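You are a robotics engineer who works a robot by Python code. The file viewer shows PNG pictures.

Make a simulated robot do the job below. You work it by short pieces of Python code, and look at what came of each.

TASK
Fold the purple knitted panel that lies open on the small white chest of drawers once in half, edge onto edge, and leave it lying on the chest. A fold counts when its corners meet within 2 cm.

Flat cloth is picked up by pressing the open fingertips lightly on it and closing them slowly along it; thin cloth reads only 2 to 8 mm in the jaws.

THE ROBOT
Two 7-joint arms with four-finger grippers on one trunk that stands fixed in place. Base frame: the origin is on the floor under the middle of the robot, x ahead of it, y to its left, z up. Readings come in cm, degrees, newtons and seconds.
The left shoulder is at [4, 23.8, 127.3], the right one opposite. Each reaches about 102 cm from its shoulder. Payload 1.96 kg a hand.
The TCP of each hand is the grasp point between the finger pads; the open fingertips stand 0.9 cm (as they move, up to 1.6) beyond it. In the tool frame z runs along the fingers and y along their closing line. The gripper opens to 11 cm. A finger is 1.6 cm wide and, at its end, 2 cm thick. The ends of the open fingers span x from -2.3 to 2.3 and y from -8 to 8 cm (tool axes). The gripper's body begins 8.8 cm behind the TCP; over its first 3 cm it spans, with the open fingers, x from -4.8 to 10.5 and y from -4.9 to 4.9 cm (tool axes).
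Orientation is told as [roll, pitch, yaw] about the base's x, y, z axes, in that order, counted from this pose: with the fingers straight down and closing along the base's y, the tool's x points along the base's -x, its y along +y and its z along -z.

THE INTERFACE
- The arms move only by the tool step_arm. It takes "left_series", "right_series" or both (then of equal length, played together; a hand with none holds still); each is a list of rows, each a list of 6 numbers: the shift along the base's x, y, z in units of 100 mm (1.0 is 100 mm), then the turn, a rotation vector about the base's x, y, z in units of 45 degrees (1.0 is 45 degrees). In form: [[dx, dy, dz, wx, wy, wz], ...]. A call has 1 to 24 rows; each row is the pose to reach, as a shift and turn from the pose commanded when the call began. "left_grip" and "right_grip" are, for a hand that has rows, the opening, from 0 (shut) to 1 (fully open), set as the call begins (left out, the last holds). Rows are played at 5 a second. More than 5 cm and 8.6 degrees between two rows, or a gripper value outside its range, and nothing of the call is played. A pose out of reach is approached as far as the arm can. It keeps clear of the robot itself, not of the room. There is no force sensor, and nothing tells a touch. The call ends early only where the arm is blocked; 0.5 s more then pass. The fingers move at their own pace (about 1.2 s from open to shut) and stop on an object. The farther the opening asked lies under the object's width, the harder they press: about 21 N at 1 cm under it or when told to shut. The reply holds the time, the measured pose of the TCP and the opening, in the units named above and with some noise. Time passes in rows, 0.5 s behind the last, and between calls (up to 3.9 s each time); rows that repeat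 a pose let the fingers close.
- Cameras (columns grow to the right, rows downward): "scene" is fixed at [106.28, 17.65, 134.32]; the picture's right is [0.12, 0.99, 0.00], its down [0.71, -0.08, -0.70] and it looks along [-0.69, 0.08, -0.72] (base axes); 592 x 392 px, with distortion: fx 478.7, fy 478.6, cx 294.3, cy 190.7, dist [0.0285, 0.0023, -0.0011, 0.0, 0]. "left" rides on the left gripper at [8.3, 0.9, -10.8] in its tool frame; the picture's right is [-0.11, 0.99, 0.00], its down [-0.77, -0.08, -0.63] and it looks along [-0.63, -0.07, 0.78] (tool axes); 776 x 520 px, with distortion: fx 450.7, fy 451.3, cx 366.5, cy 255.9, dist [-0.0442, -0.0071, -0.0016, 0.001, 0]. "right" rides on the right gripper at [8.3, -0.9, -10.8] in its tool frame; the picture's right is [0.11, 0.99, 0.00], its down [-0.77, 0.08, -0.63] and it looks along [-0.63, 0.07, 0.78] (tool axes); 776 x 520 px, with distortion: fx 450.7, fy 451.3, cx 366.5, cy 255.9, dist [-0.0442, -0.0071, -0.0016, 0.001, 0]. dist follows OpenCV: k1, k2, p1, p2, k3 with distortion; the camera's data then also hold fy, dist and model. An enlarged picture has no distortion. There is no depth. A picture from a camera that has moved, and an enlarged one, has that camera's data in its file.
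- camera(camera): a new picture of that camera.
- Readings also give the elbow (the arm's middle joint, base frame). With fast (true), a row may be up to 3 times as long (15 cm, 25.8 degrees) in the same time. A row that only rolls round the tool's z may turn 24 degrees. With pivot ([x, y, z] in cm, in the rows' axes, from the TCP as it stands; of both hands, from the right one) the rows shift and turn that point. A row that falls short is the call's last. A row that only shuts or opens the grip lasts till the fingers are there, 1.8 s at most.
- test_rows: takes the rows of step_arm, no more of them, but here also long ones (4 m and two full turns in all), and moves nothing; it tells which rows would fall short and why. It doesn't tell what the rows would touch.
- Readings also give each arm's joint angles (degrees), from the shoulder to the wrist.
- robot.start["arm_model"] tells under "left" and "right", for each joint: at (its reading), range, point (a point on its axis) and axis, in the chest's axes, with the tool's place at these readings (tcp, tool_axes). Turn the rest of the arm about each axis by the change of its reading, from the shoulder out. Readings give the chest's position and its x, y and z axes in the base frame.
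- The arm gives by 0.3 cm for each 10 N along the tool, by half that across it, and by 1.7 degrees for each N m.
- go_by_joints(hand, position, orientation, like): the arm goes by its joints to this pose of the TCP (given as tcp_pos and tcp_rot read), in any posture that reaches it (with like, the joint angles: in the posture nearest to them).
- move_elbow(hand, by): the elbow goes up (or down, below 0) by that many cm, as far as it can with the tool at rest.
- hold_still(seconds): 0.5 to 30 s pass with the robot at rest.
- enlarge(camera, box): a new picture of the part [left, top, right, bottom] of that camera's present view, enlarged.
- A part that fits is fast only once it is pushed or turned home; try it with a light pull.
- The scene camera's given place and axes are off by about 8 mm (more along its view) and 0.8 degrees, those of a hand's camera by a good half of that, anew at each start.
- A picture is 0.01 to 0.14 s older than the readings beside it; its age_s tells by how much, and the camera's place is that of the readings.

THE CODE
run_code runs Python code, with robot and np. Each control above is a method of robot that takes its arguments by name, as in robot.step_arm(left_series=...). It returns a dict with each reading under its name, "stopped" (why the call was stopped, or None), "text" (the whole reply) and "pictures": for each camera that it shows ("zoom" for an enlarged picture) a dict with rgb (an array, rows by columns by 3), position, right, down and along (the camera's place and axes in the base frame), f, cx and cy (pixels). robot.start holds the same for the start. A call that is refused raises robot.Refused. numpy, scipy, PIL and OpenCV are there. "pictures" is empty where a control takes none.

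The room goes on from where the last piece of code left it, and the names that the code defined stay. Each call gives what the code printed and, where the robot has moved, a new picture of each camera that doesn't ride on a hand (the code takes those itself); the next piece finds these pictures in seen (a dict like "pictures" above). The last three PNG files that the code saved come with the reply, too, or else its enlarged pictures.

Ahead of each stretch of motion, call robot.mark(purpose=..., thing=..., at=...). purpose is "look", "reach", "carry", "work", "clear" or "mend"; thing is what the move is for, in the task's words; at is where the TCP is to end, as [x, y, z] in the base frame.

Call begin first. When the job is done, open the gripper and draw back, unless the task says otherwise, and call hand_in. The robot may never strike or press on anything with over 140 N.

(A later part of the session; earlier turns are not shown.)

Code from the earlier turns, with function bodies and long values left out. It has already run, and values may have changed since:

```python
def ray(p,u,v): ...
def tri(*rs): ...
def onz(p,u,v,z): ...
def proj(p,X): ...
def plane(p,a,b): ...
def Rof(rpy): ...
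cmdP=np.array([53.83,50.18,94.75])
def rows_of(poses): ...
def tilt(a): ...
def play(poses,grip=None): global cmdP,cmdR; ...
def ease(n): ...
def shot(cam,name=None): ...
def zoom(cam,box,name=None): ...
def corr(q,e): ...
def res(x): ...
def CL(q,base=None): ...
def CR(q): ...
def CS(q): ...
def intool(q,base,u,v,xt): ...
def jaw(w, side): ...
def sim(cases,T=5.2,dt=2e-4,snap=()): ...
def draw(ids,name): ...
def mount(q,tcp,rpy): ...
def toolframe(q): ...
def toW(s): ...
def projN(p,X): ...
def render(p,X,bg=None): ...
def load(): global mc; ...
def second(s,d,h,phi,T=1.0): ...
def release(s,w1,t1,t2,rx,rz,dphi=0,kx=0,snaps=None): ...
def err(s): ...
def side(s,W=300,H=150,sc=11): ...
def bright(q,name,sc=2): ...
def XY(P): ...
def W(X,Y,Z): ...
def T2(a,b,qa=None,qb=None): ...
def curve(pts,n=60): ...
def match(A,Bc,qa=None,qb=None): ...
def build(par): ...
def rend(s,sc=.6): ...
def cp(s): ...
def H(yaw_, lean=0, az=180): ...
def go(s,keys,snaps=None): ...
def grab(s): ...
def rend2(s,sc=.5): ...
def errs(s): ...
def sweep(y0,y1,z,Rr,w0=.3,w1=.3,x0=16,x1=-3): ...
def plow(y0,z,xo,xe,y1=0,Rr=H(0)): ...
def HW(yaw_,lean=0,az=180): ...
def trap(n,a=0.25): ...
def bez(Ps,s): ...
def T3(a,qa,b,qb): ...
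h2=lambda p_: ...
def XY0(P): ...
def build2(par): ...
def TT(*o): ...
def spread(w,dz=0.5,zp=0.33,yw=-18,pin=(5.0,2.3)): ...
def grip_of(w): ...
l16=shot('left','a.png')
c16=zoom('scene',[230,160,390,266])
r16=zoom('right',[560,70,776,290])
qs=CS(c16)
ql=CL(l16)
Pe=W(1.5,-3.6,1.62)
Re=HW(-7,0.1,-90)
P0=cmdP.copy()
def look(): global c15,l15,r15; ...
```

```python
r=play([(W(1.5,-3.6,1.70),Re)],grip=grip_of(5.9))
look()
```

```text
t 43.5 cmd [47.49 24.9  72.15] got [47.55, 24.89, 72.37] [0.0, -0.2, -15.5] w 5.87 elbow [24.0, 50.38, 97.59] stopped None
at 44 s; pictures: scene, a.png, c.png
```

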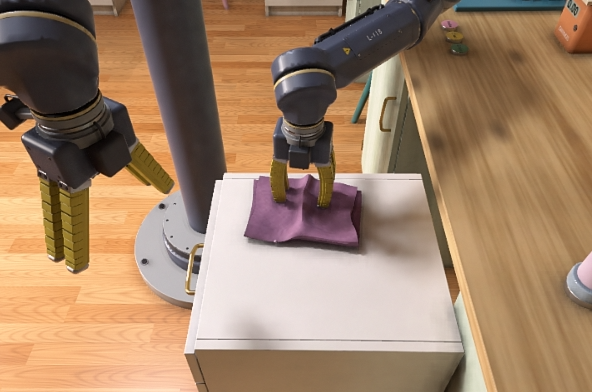

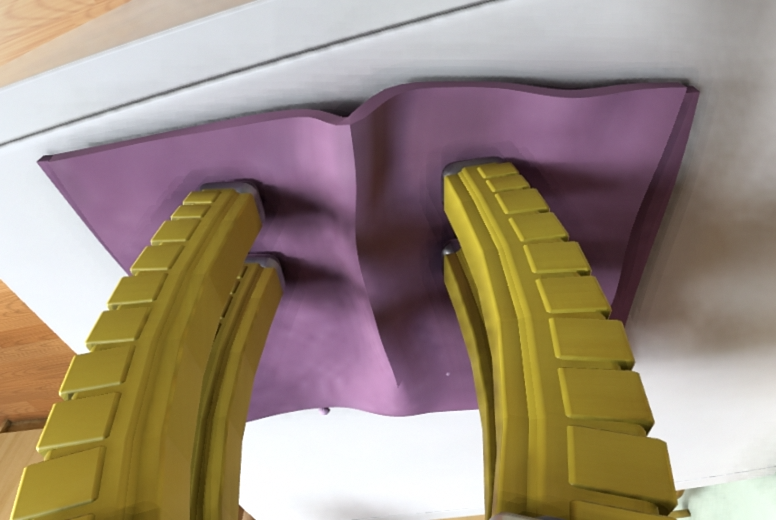

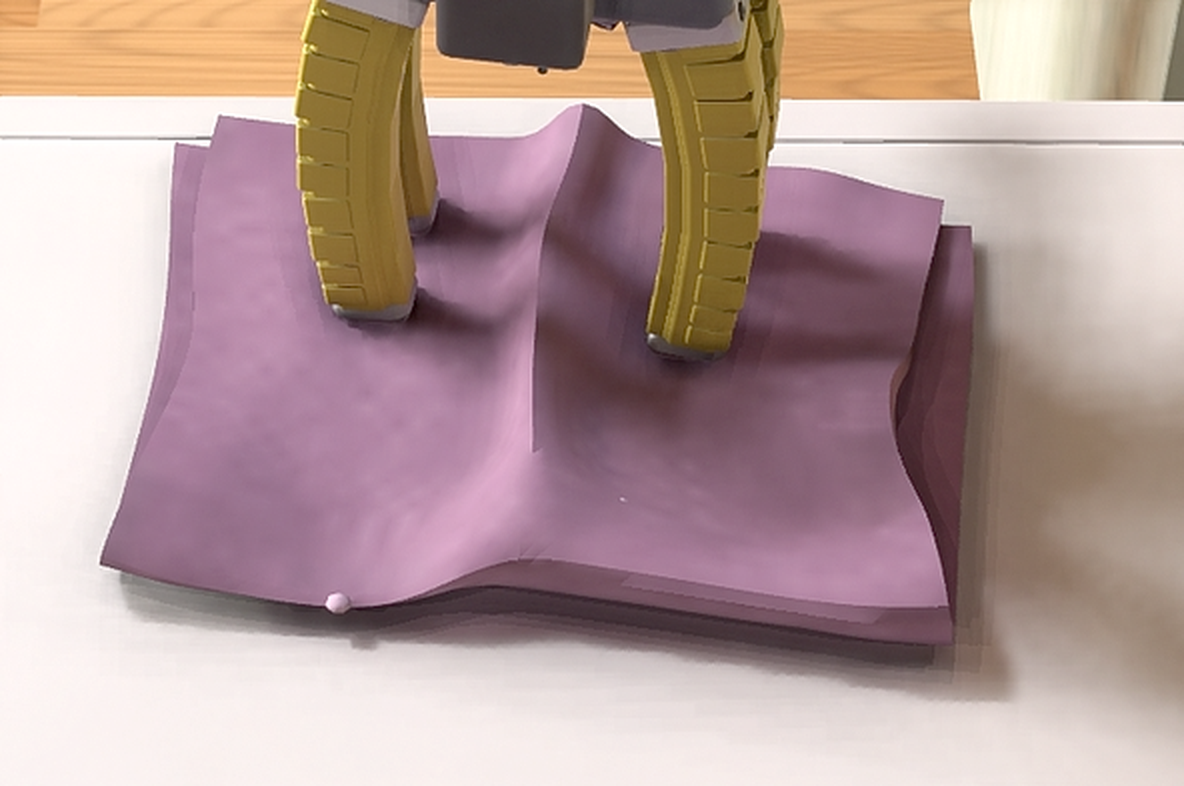

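```python
r=play([(W(1.5,-3.7,1.66),Re)],grip=grip_of(7.7))
look()
```

```text
t 44.4 cmd [47.48 24.8  72.11] got [47.38, 24.81, 72.3] [0.1, -0.3, -15.5] w 7.63 elbow [24.08, 50.12, 97.46] stopped None
at 44 s; pictures: scene, a.png, c.png
```

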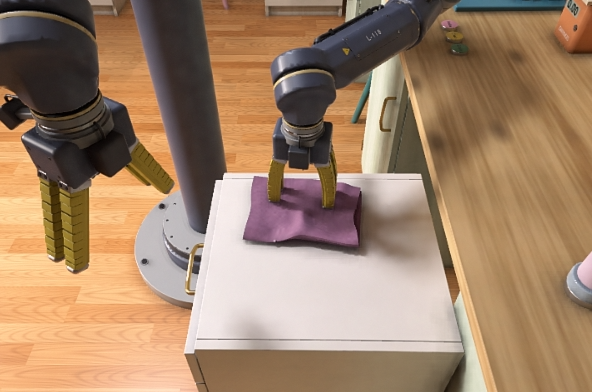

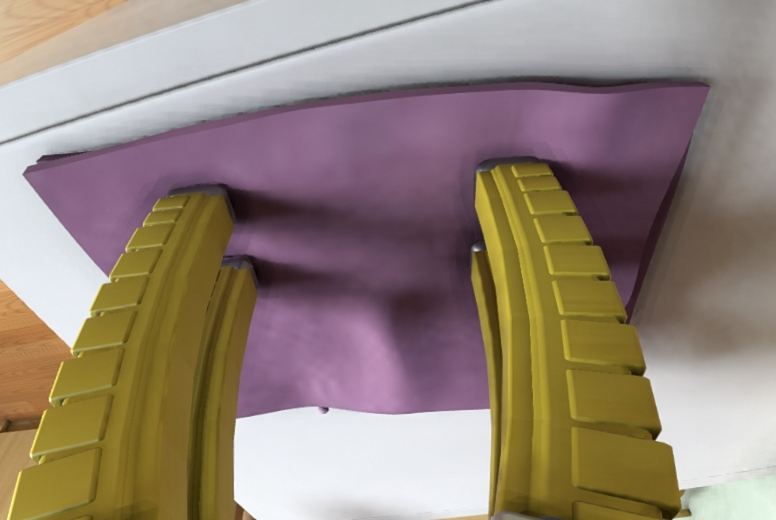

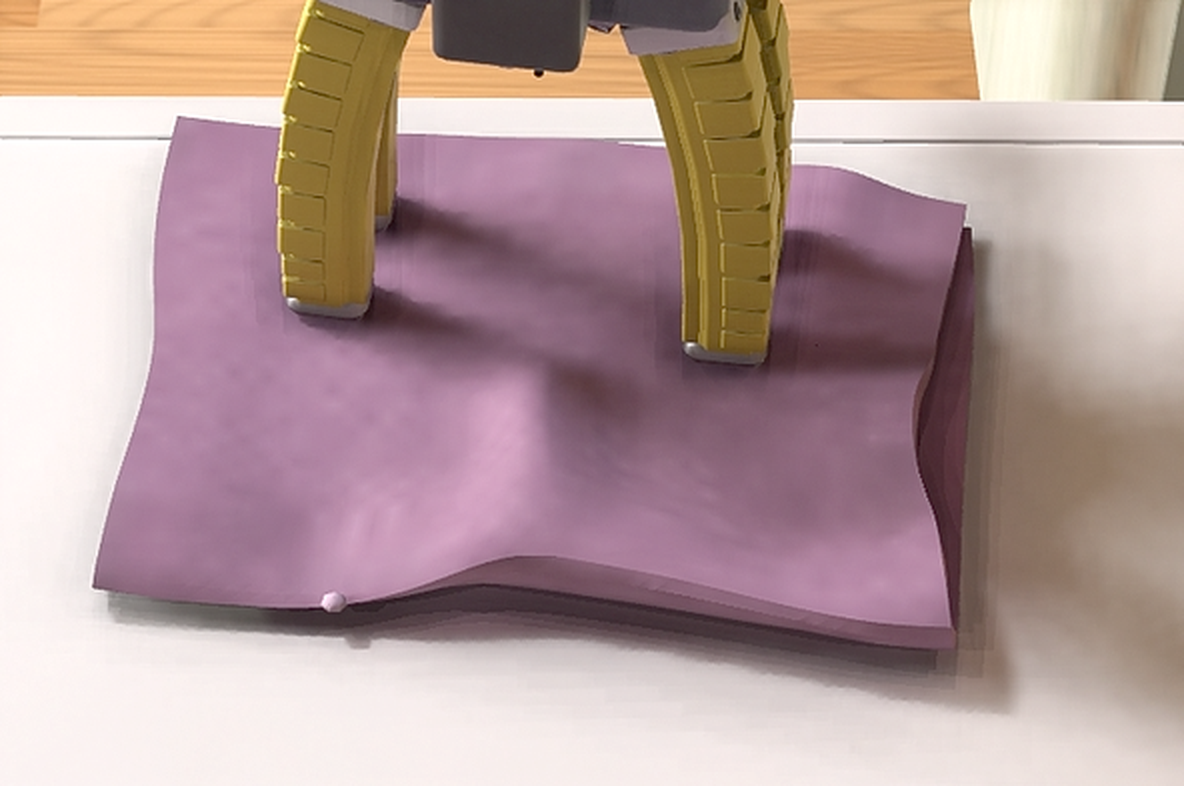

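```python
robot.mark(purpose='clear',thing='purple knitted panel',at=list(W(-1,-3.7,20)))
P0=cmdP.copy()
r=play([(P0+[0,0,4.5*s],Re) for s in ease(4)])
l17=shot('left','a.png');c17=zoom('scene',[230,160,390,266]);bright(c17,'c.png')
```

```text
t 45.7 cmd [47.48 24.8  76.61] got [47.35, 24.83, 76.66] [0.1, 0.0, -15.4] w 7.69 elbow [25.41, 50.89, 99.47] stopped None
at 46 s; pictures: scene, a.png, c.png
```

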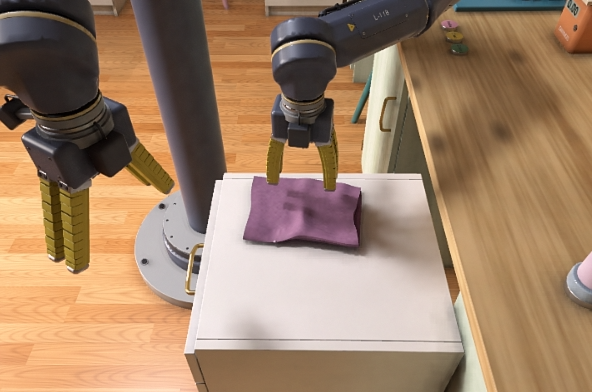

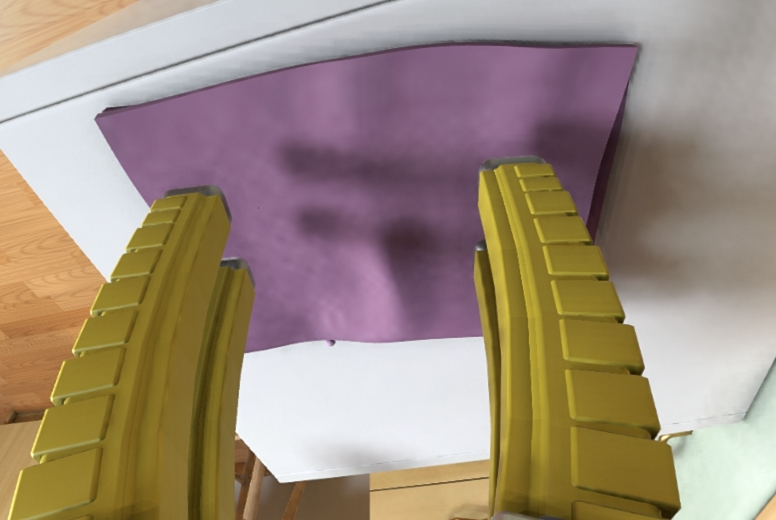

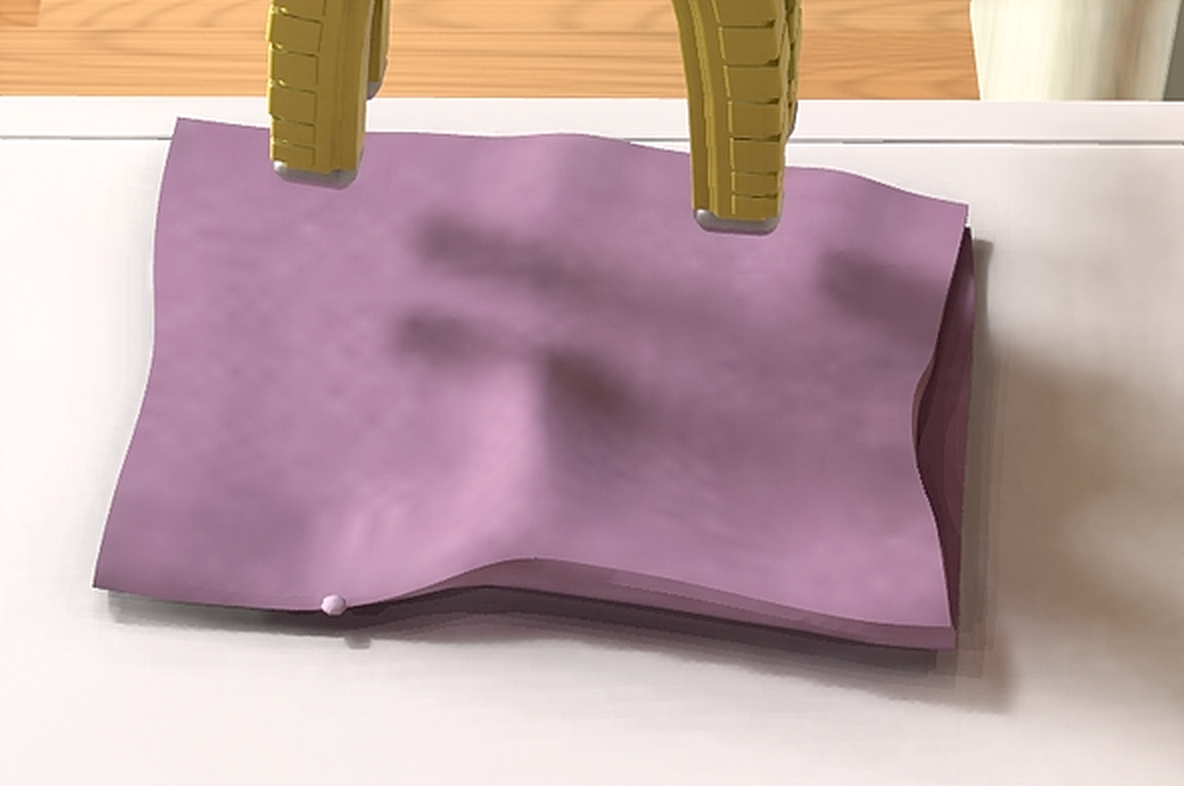

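```python
qs=CS(c17);ql=CL(l17)
A_,_=TT((qs,h2((177,118))),(ql,(96,119)));B_,_=TT((qs,h2((968,206))),(ql,(639,46)))
D_=XY(onz(ql,98,115,70.7));C_=XY(onz(qs,*h2((971,228)),70.68))
print('A',A_,'D',D_,np.linalg.norm(A_-D_),'B',B_,'C',C_,np.linalg.norm(B_-C_))
P0=cmdP.copy();Pe=W(-1,-3.7,21)
r=play([(P0+(Pe-P0)*s,Re) for s in ease(8)],grip=1.0)
```

```text
A [ -3.1  -12.87   1.3 ] D [ -2.99 -13.58   0.25] 1.2672640786938678 B [-1.07  6.93  0.7 ] C [-0.9   7.23  0.23] 0.5880672961265477
t 47.6 cmd [45.   25.17 91.45] got [44.88, 25.33, 91.66] [0.1, -0.1, -15.5] w 10.99 elbow [29.15, 55.61, 108.87] stopped None
at 48 s; pictures: scene
```

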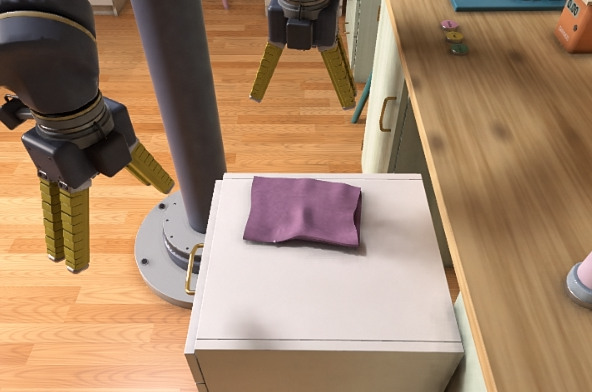

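```python
c18=zoom('scene',[230,160,390,266]);bright(c18,'c.png');l18=shot('left','a.png');r18=zoom('right',[560,70,776,290],'b.png')
print('change since lift',np.abs(c18['rgb'][120:].astype(float)-c17['rgb'][120:]).mean())
```

```text
change since lift 13.142888080388081
at 48 s; pictures: c.png, a.png, b.png
```

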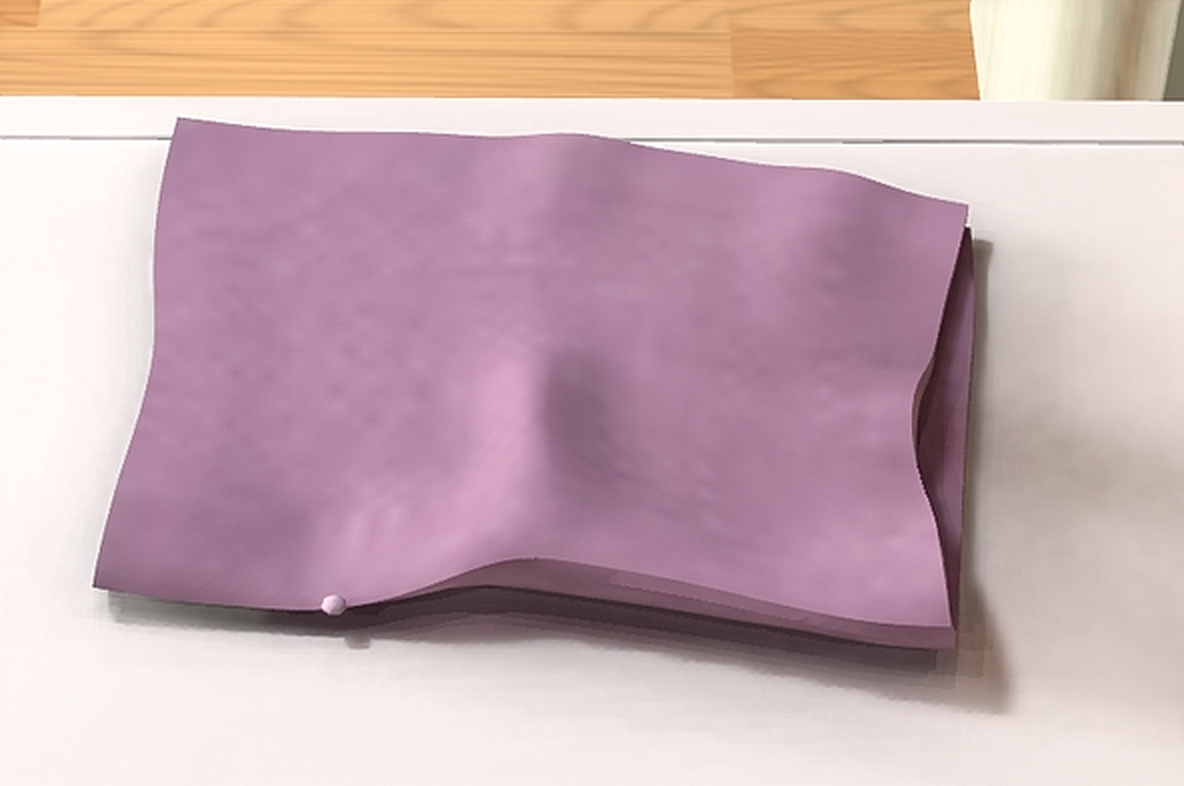

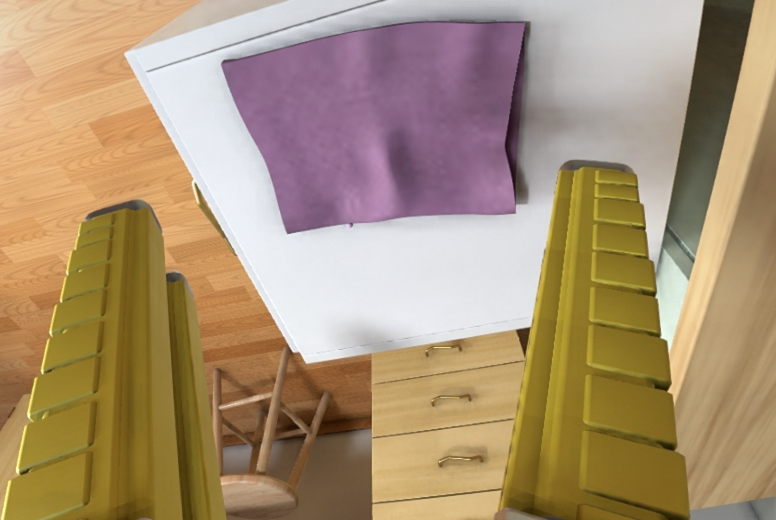

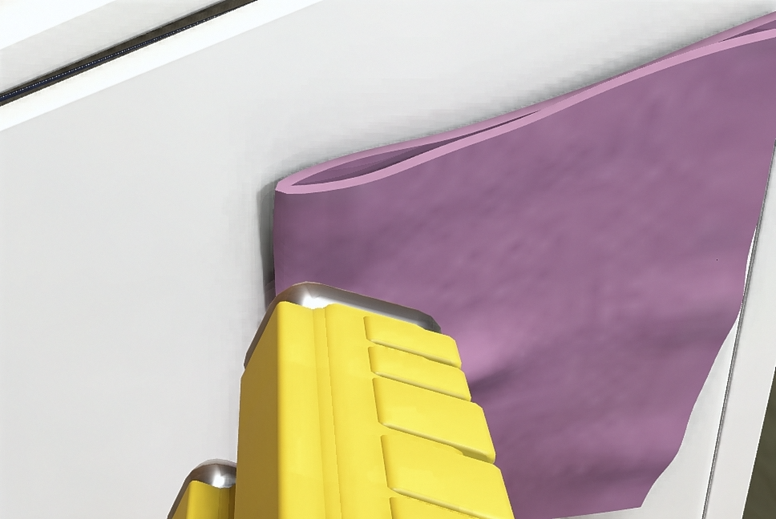

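Request:
hand_in()

```text
Handed in.
```

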